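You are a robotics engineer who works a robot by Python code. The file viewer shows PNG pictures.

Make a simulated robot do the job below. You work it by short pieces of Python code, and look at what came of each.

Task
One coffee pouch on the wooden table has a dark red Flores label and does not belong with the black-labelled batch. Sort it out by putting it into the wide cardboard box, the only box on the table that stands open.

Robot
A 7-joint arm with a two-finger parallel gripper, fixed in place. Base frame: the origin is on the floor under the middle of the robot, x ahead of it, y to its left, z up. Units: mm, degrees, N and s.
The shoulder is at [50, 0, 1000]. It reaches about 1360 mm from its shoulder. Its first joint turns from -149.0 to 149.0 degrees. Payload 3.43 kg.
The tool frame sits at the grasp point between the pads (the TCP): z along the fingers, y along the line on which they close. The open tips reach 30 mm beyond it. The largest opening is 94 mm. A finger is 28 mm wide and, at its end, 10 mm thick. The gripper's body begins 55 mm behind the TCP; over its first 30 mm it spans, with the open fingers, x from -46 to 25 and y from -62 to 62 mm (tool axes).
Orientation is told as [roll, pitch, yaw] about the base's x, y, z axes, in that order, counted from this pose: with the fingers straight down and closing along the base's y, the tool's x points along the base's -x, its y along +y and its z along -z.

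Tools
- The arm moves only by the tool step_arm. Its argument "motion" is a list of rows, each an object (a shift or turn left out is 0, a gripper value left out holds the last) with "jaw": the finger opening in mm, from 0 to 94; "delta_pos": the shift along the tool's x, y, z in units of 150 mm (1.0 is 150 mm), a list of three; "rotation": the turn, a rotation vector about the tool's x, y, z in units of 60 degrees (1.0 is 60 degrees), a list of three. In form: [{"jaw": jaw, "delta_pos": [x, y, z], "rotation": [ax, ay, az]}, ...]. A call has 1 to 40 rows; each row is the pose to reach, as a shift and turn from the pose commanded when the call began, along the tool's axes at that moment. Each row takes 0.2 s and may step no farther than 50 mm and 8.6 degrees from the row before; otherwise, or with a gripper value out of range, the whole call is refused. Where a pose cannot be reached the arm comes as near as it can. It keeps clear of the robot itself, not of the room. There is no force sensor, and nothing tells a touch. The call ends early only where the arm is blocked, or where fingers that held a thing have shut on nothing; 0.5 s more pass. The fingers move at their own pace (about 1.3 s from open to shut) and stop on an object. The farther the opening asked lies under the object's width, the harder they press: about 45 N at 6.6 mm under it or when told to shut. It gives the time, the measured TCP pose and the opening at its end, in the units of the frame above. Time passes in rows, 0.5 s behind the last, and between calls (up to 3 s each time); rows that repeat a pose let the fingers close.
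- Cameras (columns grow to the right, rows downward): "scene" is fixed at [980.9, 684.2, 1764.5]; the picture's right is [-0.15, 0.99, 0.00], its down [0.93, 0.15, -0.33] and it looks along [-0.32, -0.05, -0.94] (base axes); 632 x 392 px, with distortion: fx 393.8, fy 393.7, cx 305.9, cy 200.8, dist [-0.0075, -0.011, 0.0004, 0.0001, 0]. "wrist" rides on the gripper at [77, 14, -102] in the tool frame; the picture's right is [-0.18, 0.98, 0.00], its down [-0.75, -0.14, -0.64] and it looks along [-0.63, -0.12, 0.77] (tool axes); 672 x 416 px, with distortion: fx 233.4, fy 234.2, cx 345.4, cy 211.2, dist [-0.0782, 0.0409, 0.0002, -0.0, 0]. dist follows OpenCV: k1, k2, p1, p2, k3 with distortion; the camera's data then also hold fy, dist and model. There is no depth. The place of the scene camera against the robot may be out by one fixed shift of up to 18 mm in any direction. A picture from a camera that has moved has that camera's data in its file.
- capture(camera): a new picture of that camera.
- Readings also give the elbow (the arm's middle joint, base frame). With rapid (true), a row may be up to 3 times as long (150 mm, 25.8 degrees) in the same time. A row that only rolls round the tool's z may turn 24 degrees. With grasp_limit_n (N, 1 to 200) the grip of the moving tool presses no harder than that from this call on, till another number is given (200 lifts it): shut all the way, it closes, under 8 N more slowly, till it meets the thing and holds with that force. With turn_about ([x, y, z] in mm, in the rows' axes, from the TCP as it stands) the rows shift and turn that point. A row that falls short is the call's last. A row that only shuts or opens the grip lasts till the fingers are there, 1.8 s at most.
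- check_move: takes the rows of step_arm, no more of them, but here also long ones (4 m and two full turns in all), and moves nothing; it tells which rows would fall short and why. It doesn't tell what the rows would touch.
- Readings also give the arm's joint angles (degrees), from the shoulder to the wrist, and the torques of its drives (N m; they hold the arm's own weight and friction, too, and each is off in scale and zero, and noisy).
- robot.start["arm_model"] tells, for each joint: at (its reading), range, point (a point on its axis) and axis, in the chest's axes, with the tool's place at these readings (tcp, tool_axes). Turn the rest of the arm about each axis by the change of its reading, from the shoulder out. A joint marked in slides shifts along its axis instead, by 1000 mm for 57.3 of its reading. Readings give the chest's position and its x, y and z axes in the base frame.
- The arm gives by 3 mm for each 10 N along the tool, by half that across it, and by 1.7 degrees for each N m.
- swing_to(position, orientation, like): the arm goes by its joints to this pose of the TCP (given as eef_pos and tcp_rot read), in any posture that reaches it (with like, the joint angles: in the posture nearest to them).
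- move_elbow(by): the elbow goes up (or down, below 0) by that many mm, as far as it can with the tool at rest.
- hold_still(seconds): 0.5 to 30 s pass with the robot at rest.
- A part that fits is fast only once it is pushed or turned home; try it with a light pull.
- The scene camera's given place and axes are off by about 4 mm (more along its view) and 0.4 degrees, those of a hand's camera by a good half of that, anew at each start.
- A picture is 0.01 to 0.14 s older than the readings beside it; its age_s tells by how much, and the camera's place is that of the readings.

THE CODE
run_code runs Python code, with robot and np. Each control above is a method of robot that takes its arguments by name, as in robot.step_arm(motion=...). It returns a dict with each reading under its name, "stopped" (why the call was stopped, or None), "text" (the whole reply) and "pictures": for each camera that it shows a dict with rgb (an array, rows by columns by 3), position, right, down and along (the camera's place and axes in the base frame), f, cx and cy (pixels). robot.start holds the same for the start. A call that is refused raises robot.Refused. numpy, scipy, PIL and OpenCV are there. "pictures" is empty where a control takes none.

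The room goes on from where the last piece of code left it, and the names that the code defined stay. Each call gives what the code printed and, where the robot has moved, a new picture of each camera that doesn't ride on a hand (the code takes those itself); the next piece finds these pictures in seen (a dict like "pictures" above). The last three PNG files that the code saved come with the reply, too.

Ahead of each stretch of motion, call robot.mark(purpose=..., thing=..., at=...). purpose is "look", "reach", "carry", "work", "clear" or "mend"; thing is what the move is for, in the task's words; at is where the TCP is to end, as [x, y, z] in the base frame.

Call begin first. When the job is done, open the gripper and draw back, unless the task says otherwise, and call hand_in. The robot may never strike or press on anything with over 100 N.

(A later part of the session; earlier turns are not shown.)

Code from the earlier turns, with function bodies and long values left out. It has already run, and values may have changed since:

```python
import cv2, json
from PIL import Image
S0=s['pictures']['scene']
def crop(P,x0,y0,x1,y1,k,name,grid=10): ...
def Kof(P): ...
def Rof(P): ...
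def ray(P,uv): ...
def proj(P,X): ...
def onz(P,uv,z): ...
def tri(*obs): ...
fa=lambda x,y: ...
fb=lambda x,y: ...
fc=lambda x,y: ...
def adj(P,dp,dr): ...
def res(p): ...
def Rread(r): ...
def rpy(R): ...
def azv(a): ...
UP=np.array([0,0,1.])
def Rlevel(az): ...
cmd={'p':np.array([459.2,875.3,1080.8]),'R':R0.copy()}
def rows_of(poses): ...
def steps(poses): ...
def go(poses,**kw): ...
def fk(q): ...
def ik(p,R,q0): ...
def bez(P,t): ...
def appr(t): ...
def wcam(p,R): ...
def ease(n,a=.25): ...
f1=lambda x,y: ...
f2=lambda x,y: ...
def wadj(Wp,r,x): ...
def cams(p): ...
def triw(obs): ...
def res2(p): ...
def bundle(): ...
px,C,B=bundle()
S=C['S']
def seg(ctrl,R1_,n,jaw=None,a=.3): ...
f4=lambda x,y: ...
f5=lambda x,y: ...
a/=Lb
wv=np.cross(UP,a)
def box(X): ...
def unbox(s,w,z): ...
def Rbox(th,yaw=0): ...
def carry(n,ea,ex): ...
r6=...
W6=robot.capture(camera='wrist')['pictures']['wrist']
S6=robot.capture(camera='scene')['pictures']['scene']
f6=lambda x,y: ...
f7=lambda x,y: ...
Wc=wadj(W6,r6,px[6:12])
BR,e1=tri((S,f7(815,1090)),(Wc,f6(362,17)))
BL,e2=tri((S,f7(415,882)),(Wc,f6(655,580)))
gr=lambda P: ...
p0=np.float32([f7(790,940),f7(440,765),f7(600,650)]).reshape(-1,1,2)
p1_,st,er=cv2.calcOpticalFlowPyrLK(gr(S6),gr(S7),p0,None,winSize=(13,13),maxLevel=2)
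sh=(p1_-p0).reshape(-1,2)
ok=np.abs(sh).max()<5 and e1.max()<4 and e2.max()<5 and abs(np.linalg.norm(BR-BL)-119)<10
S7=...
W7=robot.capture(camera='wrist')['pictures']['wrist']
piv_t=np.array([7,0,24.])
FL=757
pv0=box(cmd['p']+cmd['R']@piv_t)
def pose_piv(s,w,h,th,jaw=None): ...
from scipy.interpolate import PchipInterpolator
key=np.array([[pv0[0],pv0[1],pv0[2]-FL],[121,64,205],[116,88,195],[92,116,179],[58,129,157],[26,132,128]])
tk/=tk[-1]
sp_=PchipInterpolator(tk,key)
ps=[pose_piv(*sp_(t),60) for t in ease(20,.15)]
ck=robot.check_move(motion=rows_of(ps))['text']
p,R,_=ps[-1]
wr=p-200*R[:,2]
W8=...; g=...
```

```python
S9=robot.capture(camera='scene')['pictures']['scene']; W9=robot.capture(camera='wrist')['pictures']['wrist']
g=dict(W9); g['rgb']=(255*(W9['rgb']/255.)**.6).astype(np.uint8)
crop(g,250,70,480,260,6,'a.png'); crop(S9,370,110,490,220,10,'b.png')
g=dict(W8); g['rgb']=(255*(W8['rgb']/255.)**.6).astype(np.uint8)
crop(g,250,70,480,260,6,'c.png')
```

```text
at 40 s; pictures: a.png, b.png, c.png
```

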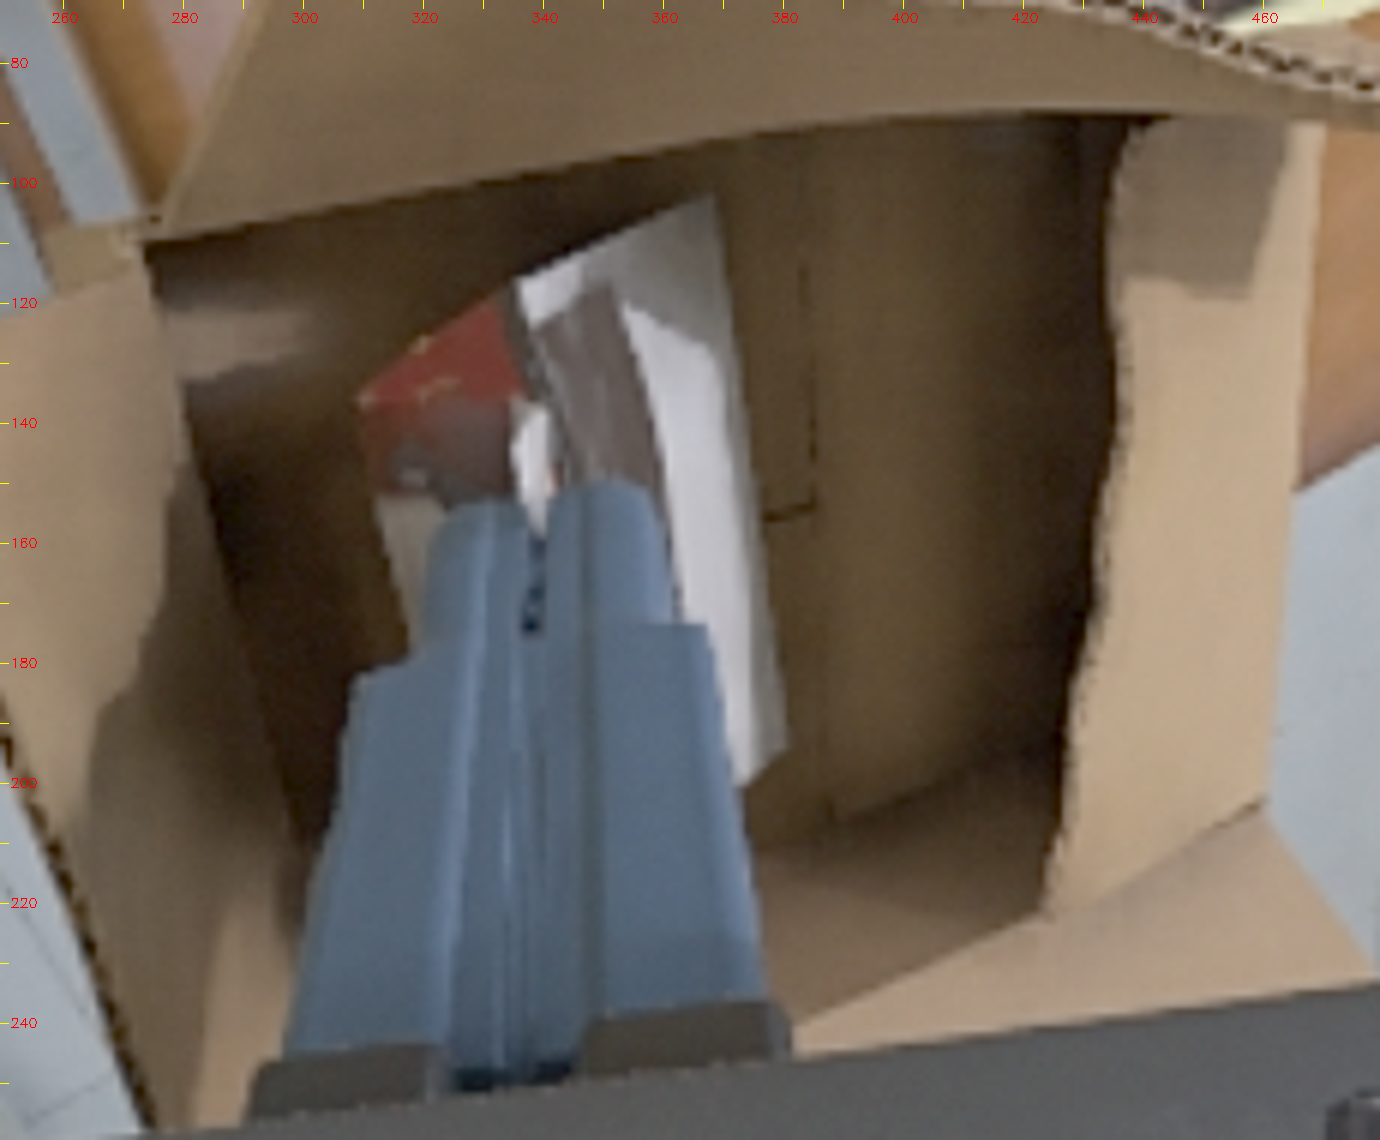

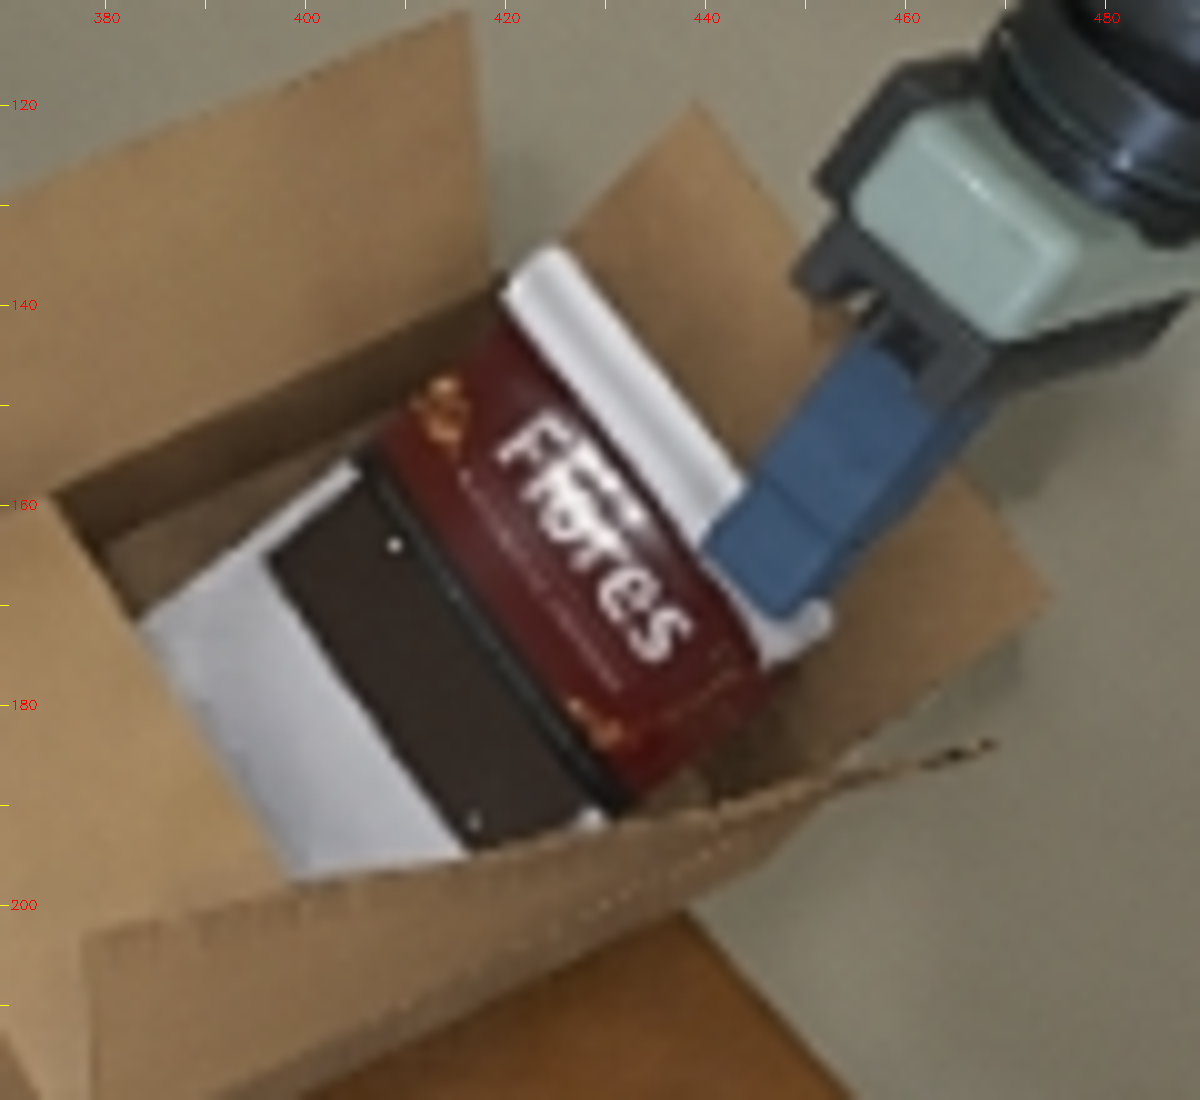

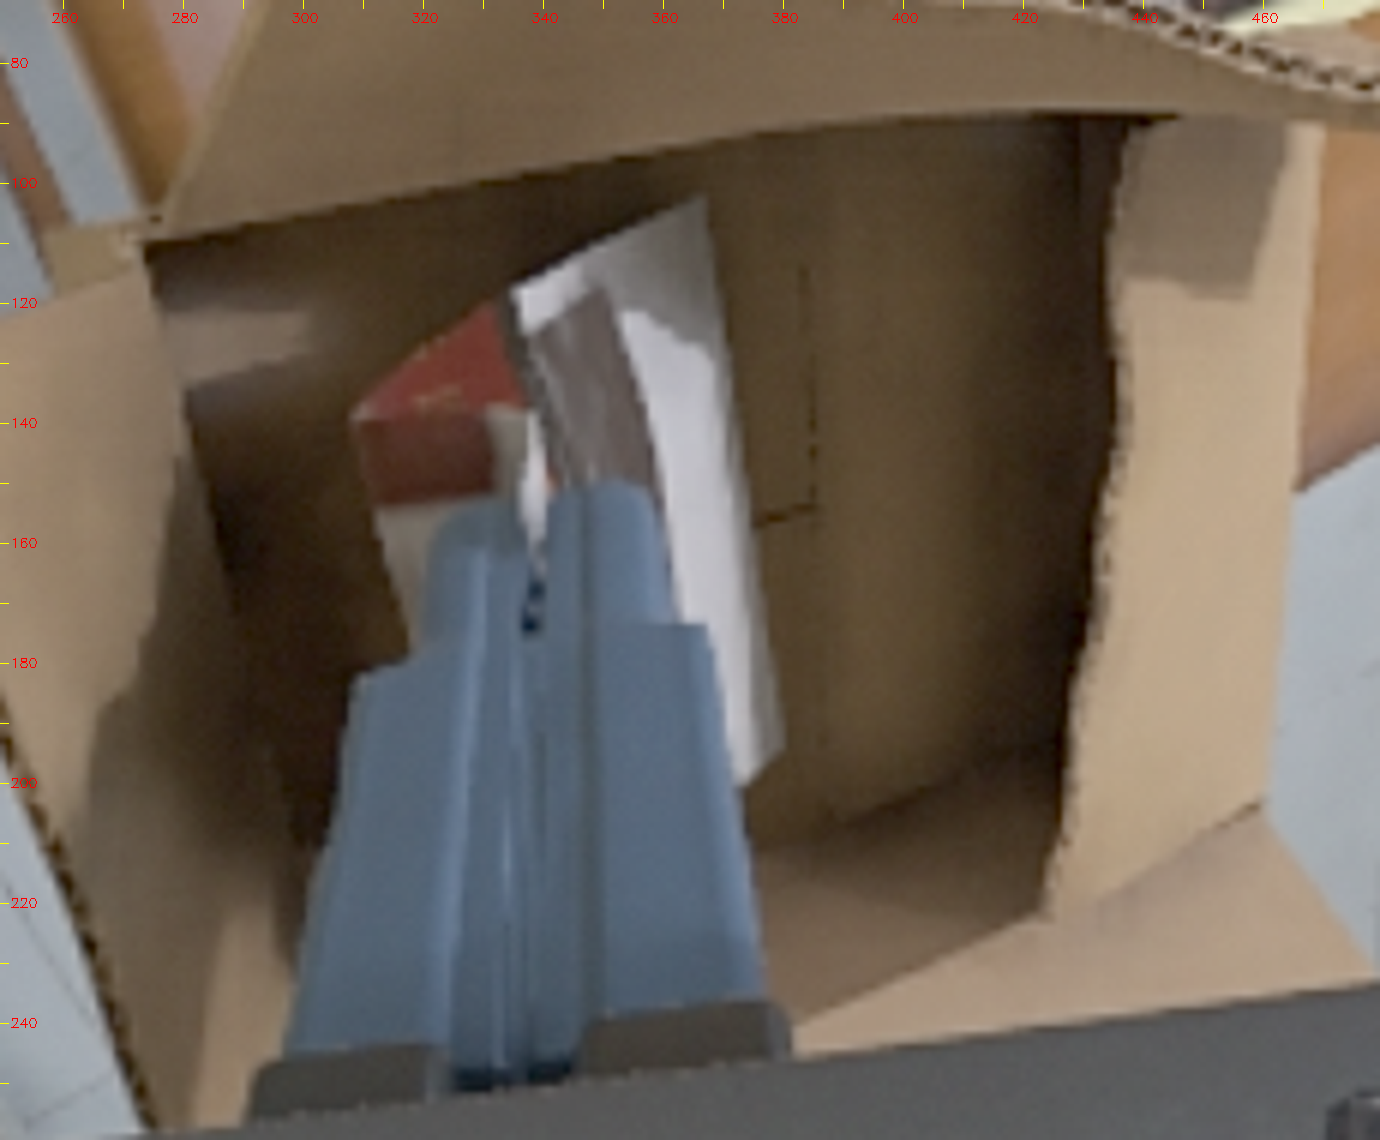

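```python
key=np.array([[26,132,128,60],[52,130,108,64],[68,128,86,70],[70,127,66,76]])
tk=np.r_[0,np.cumsum(np.linalg.norm(np.diff(key[:,:3],axis=0),axis=1))]; tk/=tk[-1]
sp_=PchipInterpolator(tk,key)
ps=[pose_piv(*sp_(t)) for t in ease(8,.25)]
for p,R,_ in ps: print([box(p+R@np.array(c)) for c in ((25,-52,-55),(-25,-52,-55))])
r9=go(ps)
S10=robot.capture(camera='scene')['pictures']['scene']; W10=robot.capture(camera='wrist')['pictures']['wrist']
g=(255*(W10['rgb']/255.)**.6).astype(np.uint8); Image.fromarray(g).resize((1344,832),Image.LANCZOS).save('a.png')
crop(S10,330,70,510,245,7,'b.png')
```

```text
[array([-56.3, 134.7, 927.8]), array([-51.7,  85.6, 919.6])]
[array([-47. , 134.1, 923.6]), array([-42.5,  85. , 915.4])]
[array([-35.3, 133.3, 917.8]), array([-31. ,  84.2, 909.4])]
[array([-23.9, 132.4, 911.5]), array([-20. ,  83.2, 903. ])]
[array([-12.4, 131.3, 904.9]), array([ -8.9,  82.2, 896.2])]
[array([ -5.6, 130.5, 897.4]), array([ -2.7,  81.4, 888.5])]
[array([ -1.4, 130. , 891.2]), array([  1.1,  80.9, 882.1])]
[array([ -0. , 129.9, 889. ]), array([  2.2,  80.8, 879.9])]
t: 45.2
eef_pos: [557.7, 940.0, 845.1]
tcp_rot: [14.2, 10.5, -140.4]
grip_width: 1.2
joint angles: [-64.8, 91.9, 15.0, 16.8, 162.6, 88.7, 26.5]
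joint torques: [0.23, 31.6, 0.71, 4.14, -0.48, -0.49, 0.09]
elbow: [456.0, 865.4, 1033.7]
joints allow a turn about the tool's z of: [140.0, -190.0]
chest position: [-0.3, 0.4, 1001.2]
chest axes: [[1.0, 0.0, 0.0], [0.0, 1.0, 0.0], [0.0, 0.0, 1.0]]
stopped None cmd [558.6 938.8 844.6] [  14.2   10.5 -140.3]
at 46 s; pictures: scene, a.png, b.png
```

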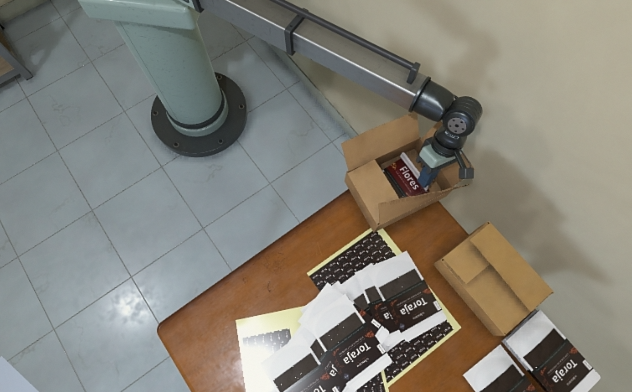

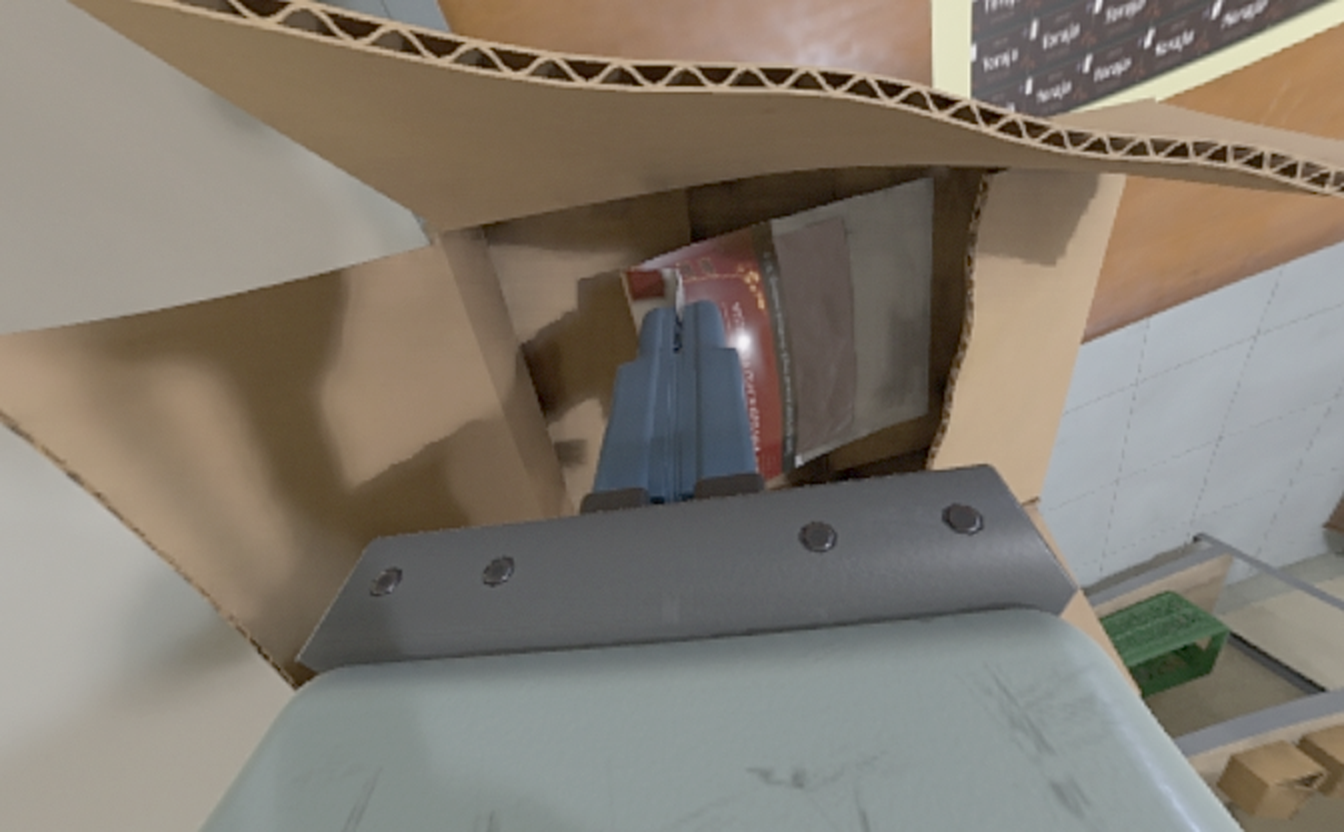

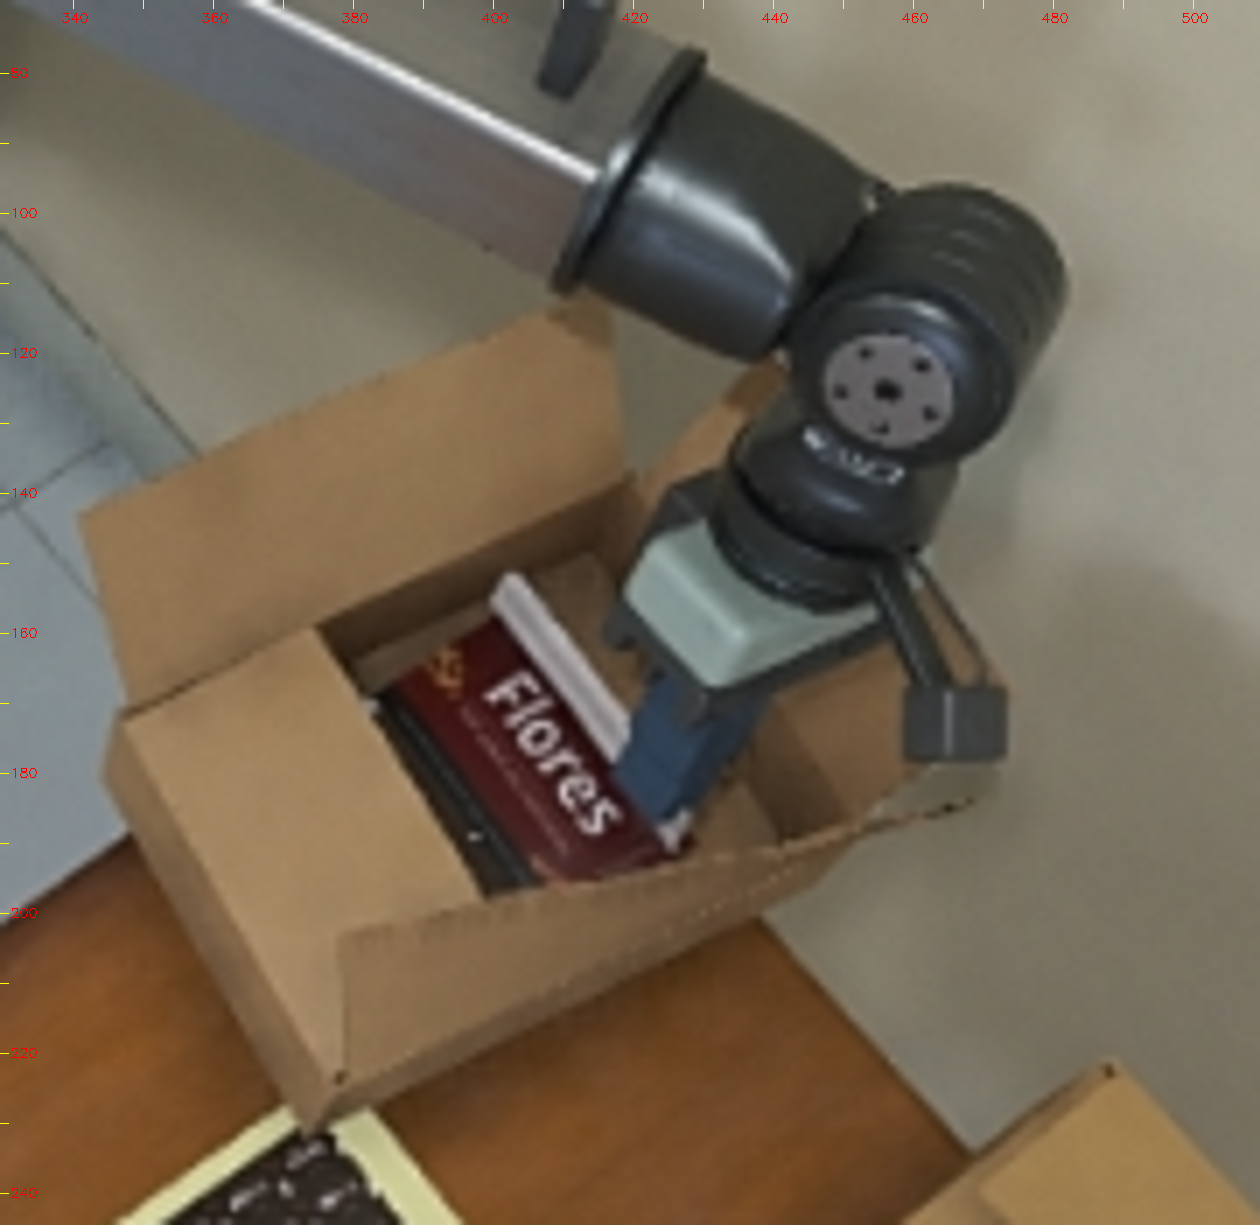

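```python
Wc=wadj(W10,r9,px[6:12]); print(box(onz(Wc,(466,89.5),759)),box(onz(Wc,(463.5,206),759)))
pend=unbox(45,70,1040)
robot.mark(purpose='clear',thing='Flores coffee pouch',at=pend.round().tolist())
ps=[pose_piv(65,127,64,76),pose_piv(60,127,62,76),pose_piv(60,127,62,76,40)]
r10=go(ps)
S11=robot.capture(camera='scene')['pictures']['scene']; W11=robot.capture(camera='wrist')['pictures']['wrist']
g=(255*(W11['rgb']/255.)**.6).astype(np.uint8); Image.fromarray(g).resize((1344,832),Image.LANCZOS).save('a.png')
crop(S11,330,70,510,245,7,'b.png')
```

```text
[203.4 148.6 759. ] [207.6  28.3 759. ]
t: 48.1
eef_pos: [551.8, 946.8, 841.0]
tcp_rot: [14.2, 10.5, -140.4]
grip_width: 39.7
joint angles: [-65.3, 91.7, 15.1, 17.0, 162.5, 88.6, 27.0]
joint torques: [-0.06, 31.72, 0.38, 4.08, -0.46, -0.43, 0.13]
elbow: [450.4, 870.8, 1026.4]
joints allow a turn about the tool's z of: [140.0, -200.0]
chest position: [-0.3, 0.4, 1001.2]
chest axes: [[1.0, 0.0, 0.0], [0.0, 1.0, 0.0], [0.0, 0.0, 1.0]]
stopped None cmd [552.5 946.8 840.6] [  14.2   10.5 -140.3]
at 48 s; pictures: scene, a.png, b.png
```

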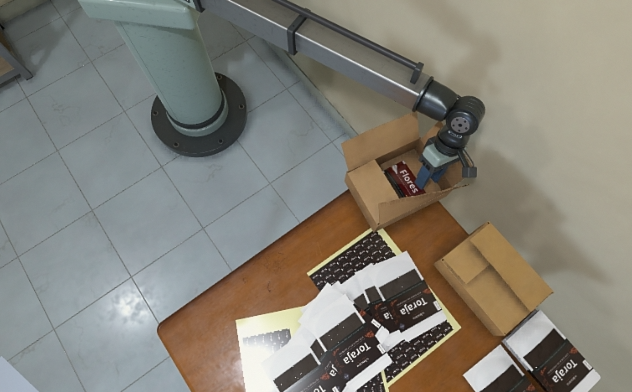

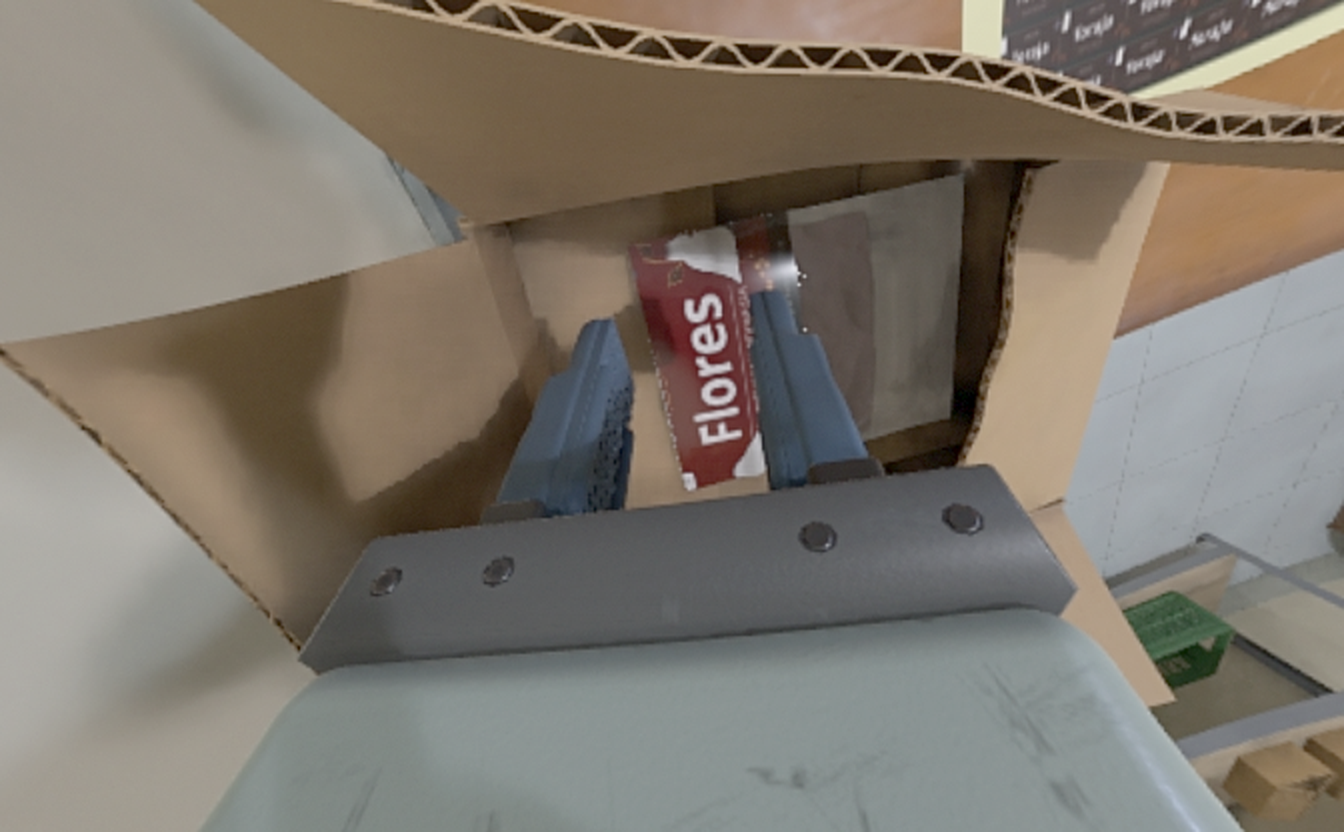

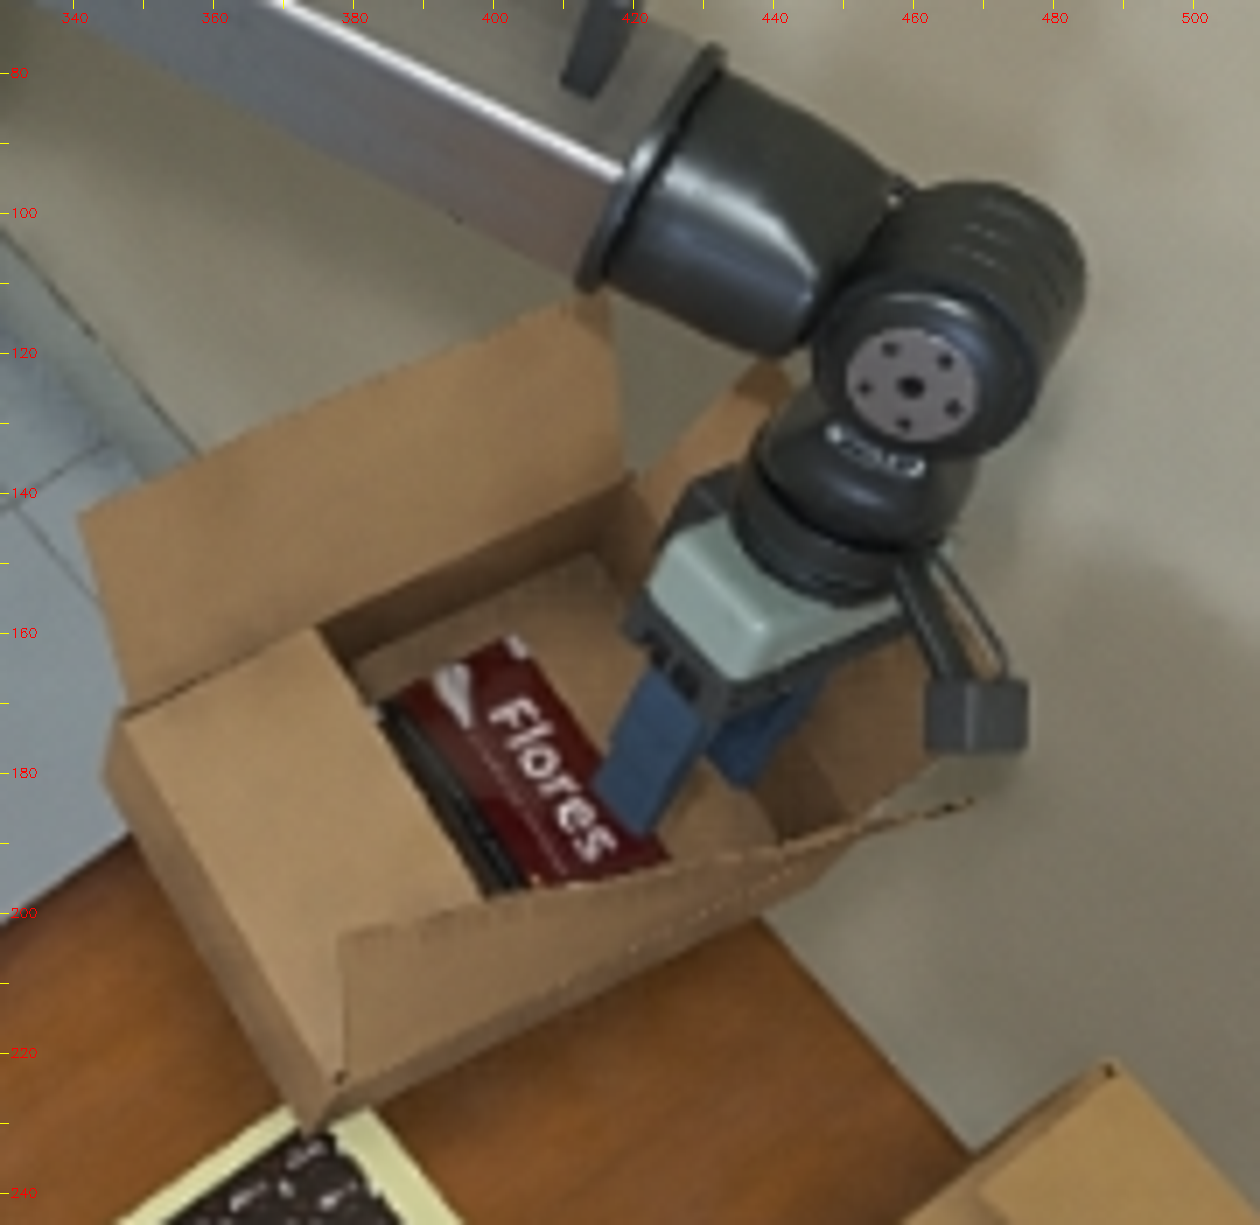

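```python
ps=seg([cmd['p']+[0,0,110]-8*wv,pend],cmd['R'],9)
ps=[(p,R,j) for (p,R,_),j in zip(ps,(40,40,40,40,55,70,85,94,94))]
print(steps(ps)); ck=robot.check_move(motion=rows_of(ps))['text']; print(ck)
if ck=='every row is in reach':
    r11=go(ps)
    S12=robot.capture(camera='scene')['pictures']['scene']; W12=robot.capture(camera='wrist')['pictures']['wrist']
    g=(255*(W12['rgb']/255.)**.6).astype(np.uint8); Image.fromarray(g).resize((1344,832),Image.LANCZOS).save('a.png')
    crop(S12,330,70,510,245,7,'b.png')
    df=np.abs(S12['rgb'].astype(int)-S0['rgb'].astype(int)).clip(0,85)*3
    Image.fromarray(df.astype(np.uint8)).resize((1264,784)).save('c.png')
```

```text
(np.float64(33.2067404276452), np.float64(9.646350973322134e-16))
every row is in reach
t: 50.4
eef_pos: [510.1, 926.8, 1040.0]
tcp_rot: [14.2, 10.7, -140.4]
grip_width: 93.6
joint angles: [-66.9, 102.7, 14.8, 16.6, 162.3, 99.4, 25.3]
joint torques: [-0.02, 30.38, 8.05, 9.49, -0.45, -0.35, 0.13]
elbow: [410.4, 851.2, 1207.3]
joints allow a turn about the tool's z of: [140.0, -190.0]
chest position: [-0.3, 0.4, 1001.2]
chest axes: [[1.0, 0.0, 0.0], [0.0, 1.0, 0.0], [0.0, 0.0, 1.0]]
stopped None cmd [ 510.3  927.  1040. ] [  14.2   10.5 -140.3]
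at 50 s; pictures: scene, a.png, b.png, c.png
```

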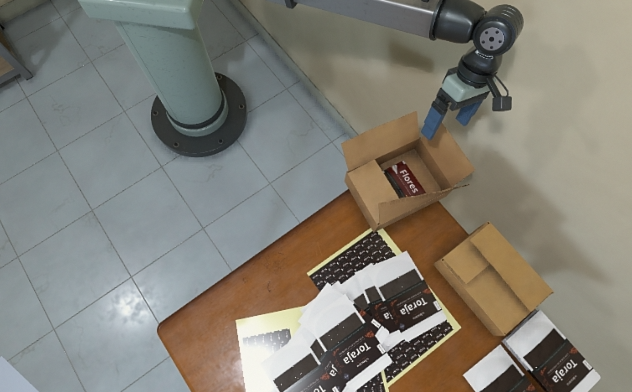

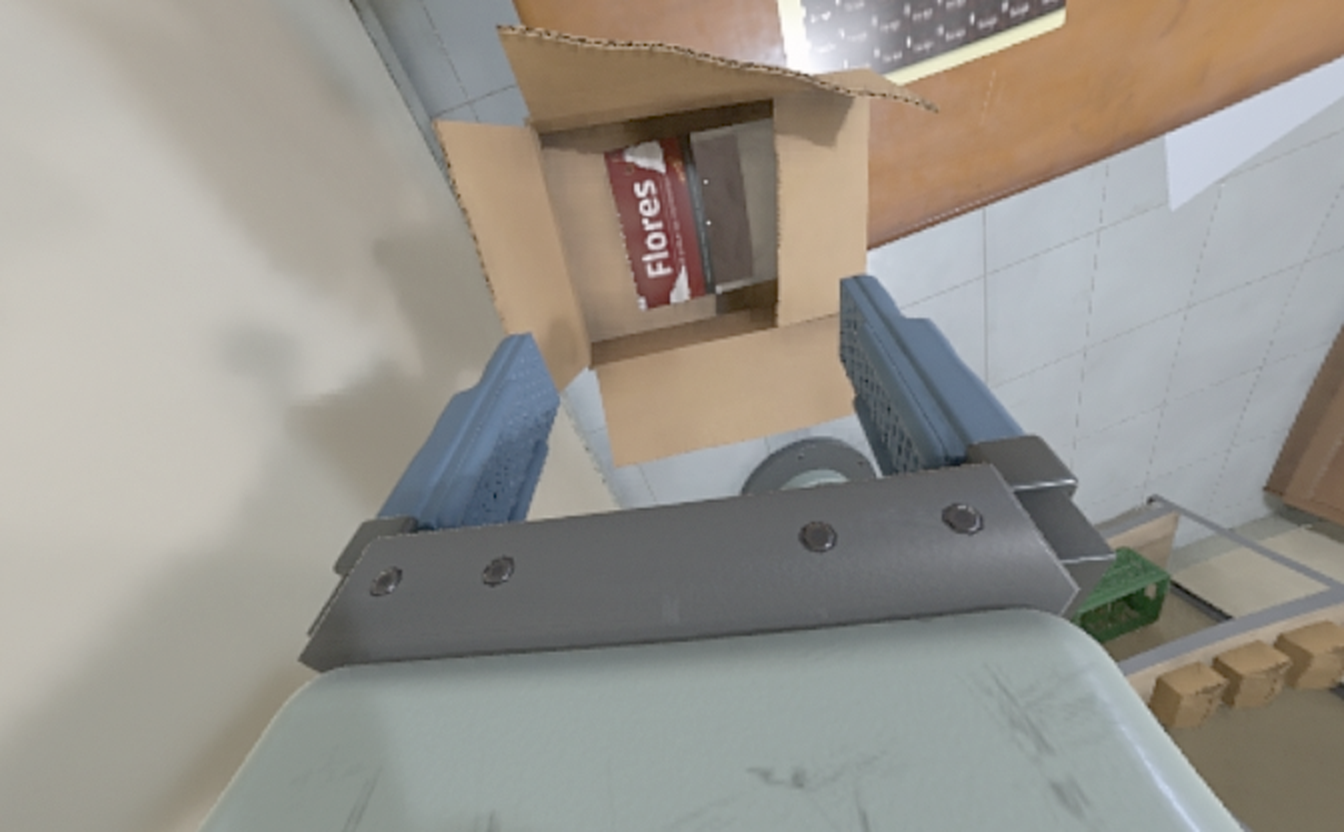

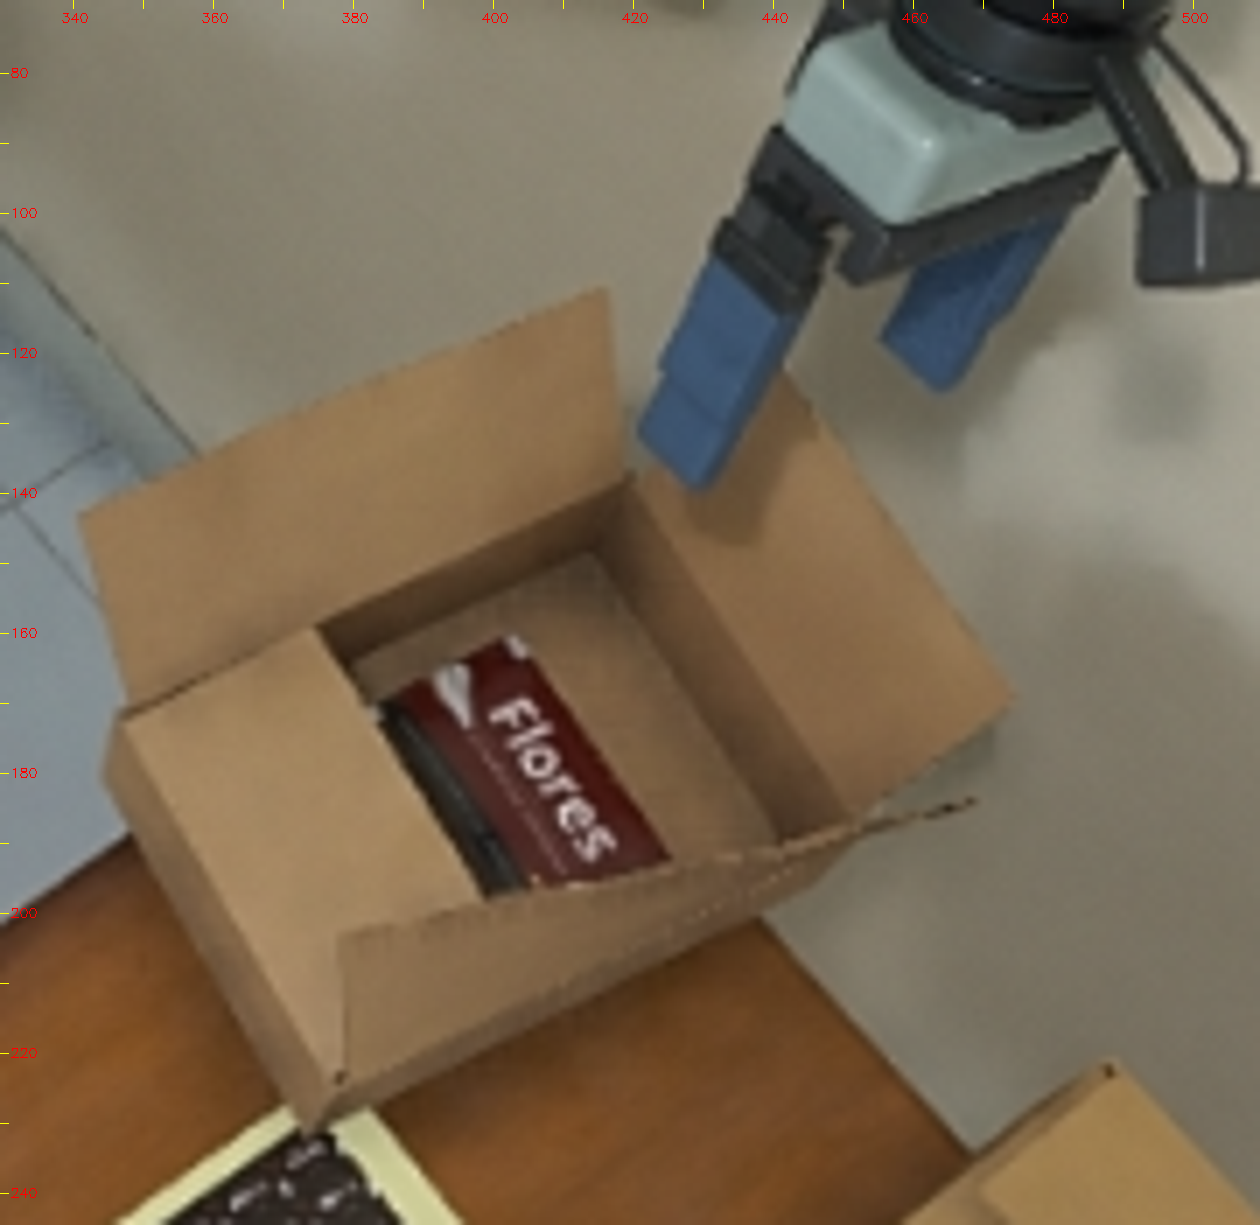

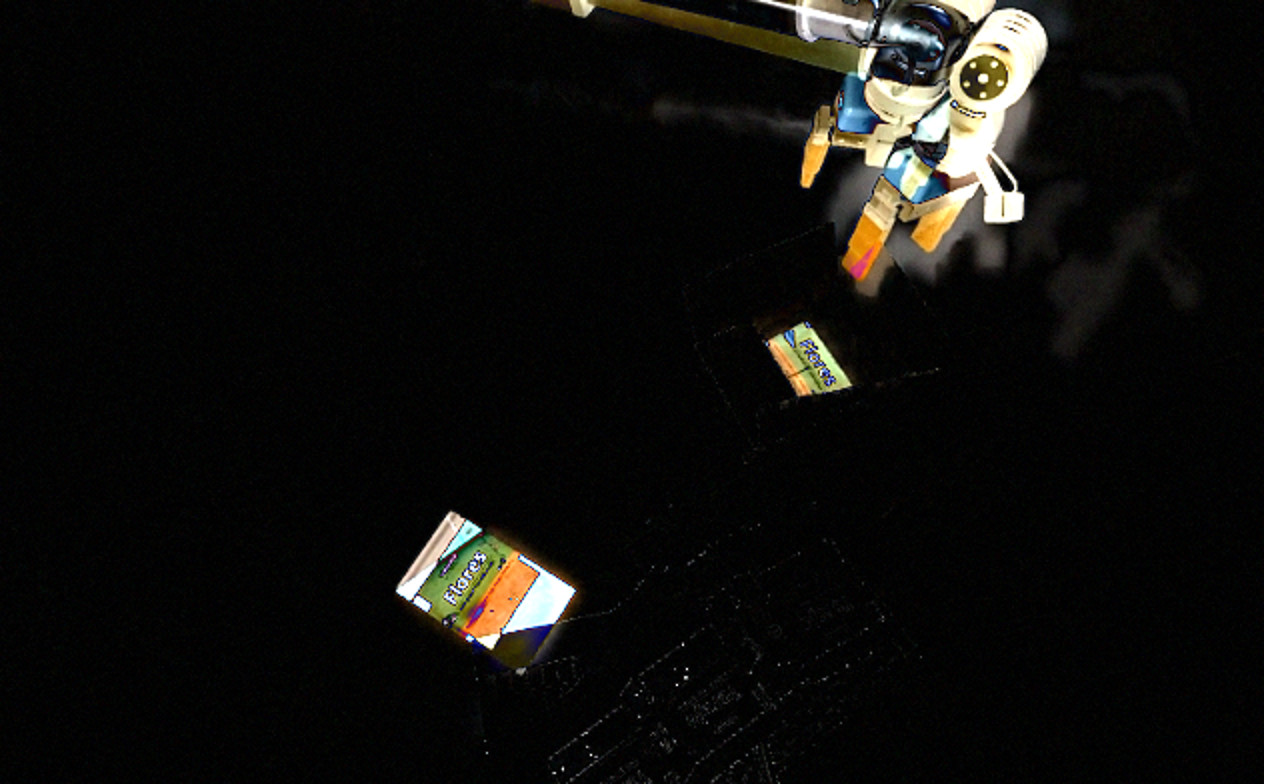

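Request:
hand_in()

```text
Handed in.
```

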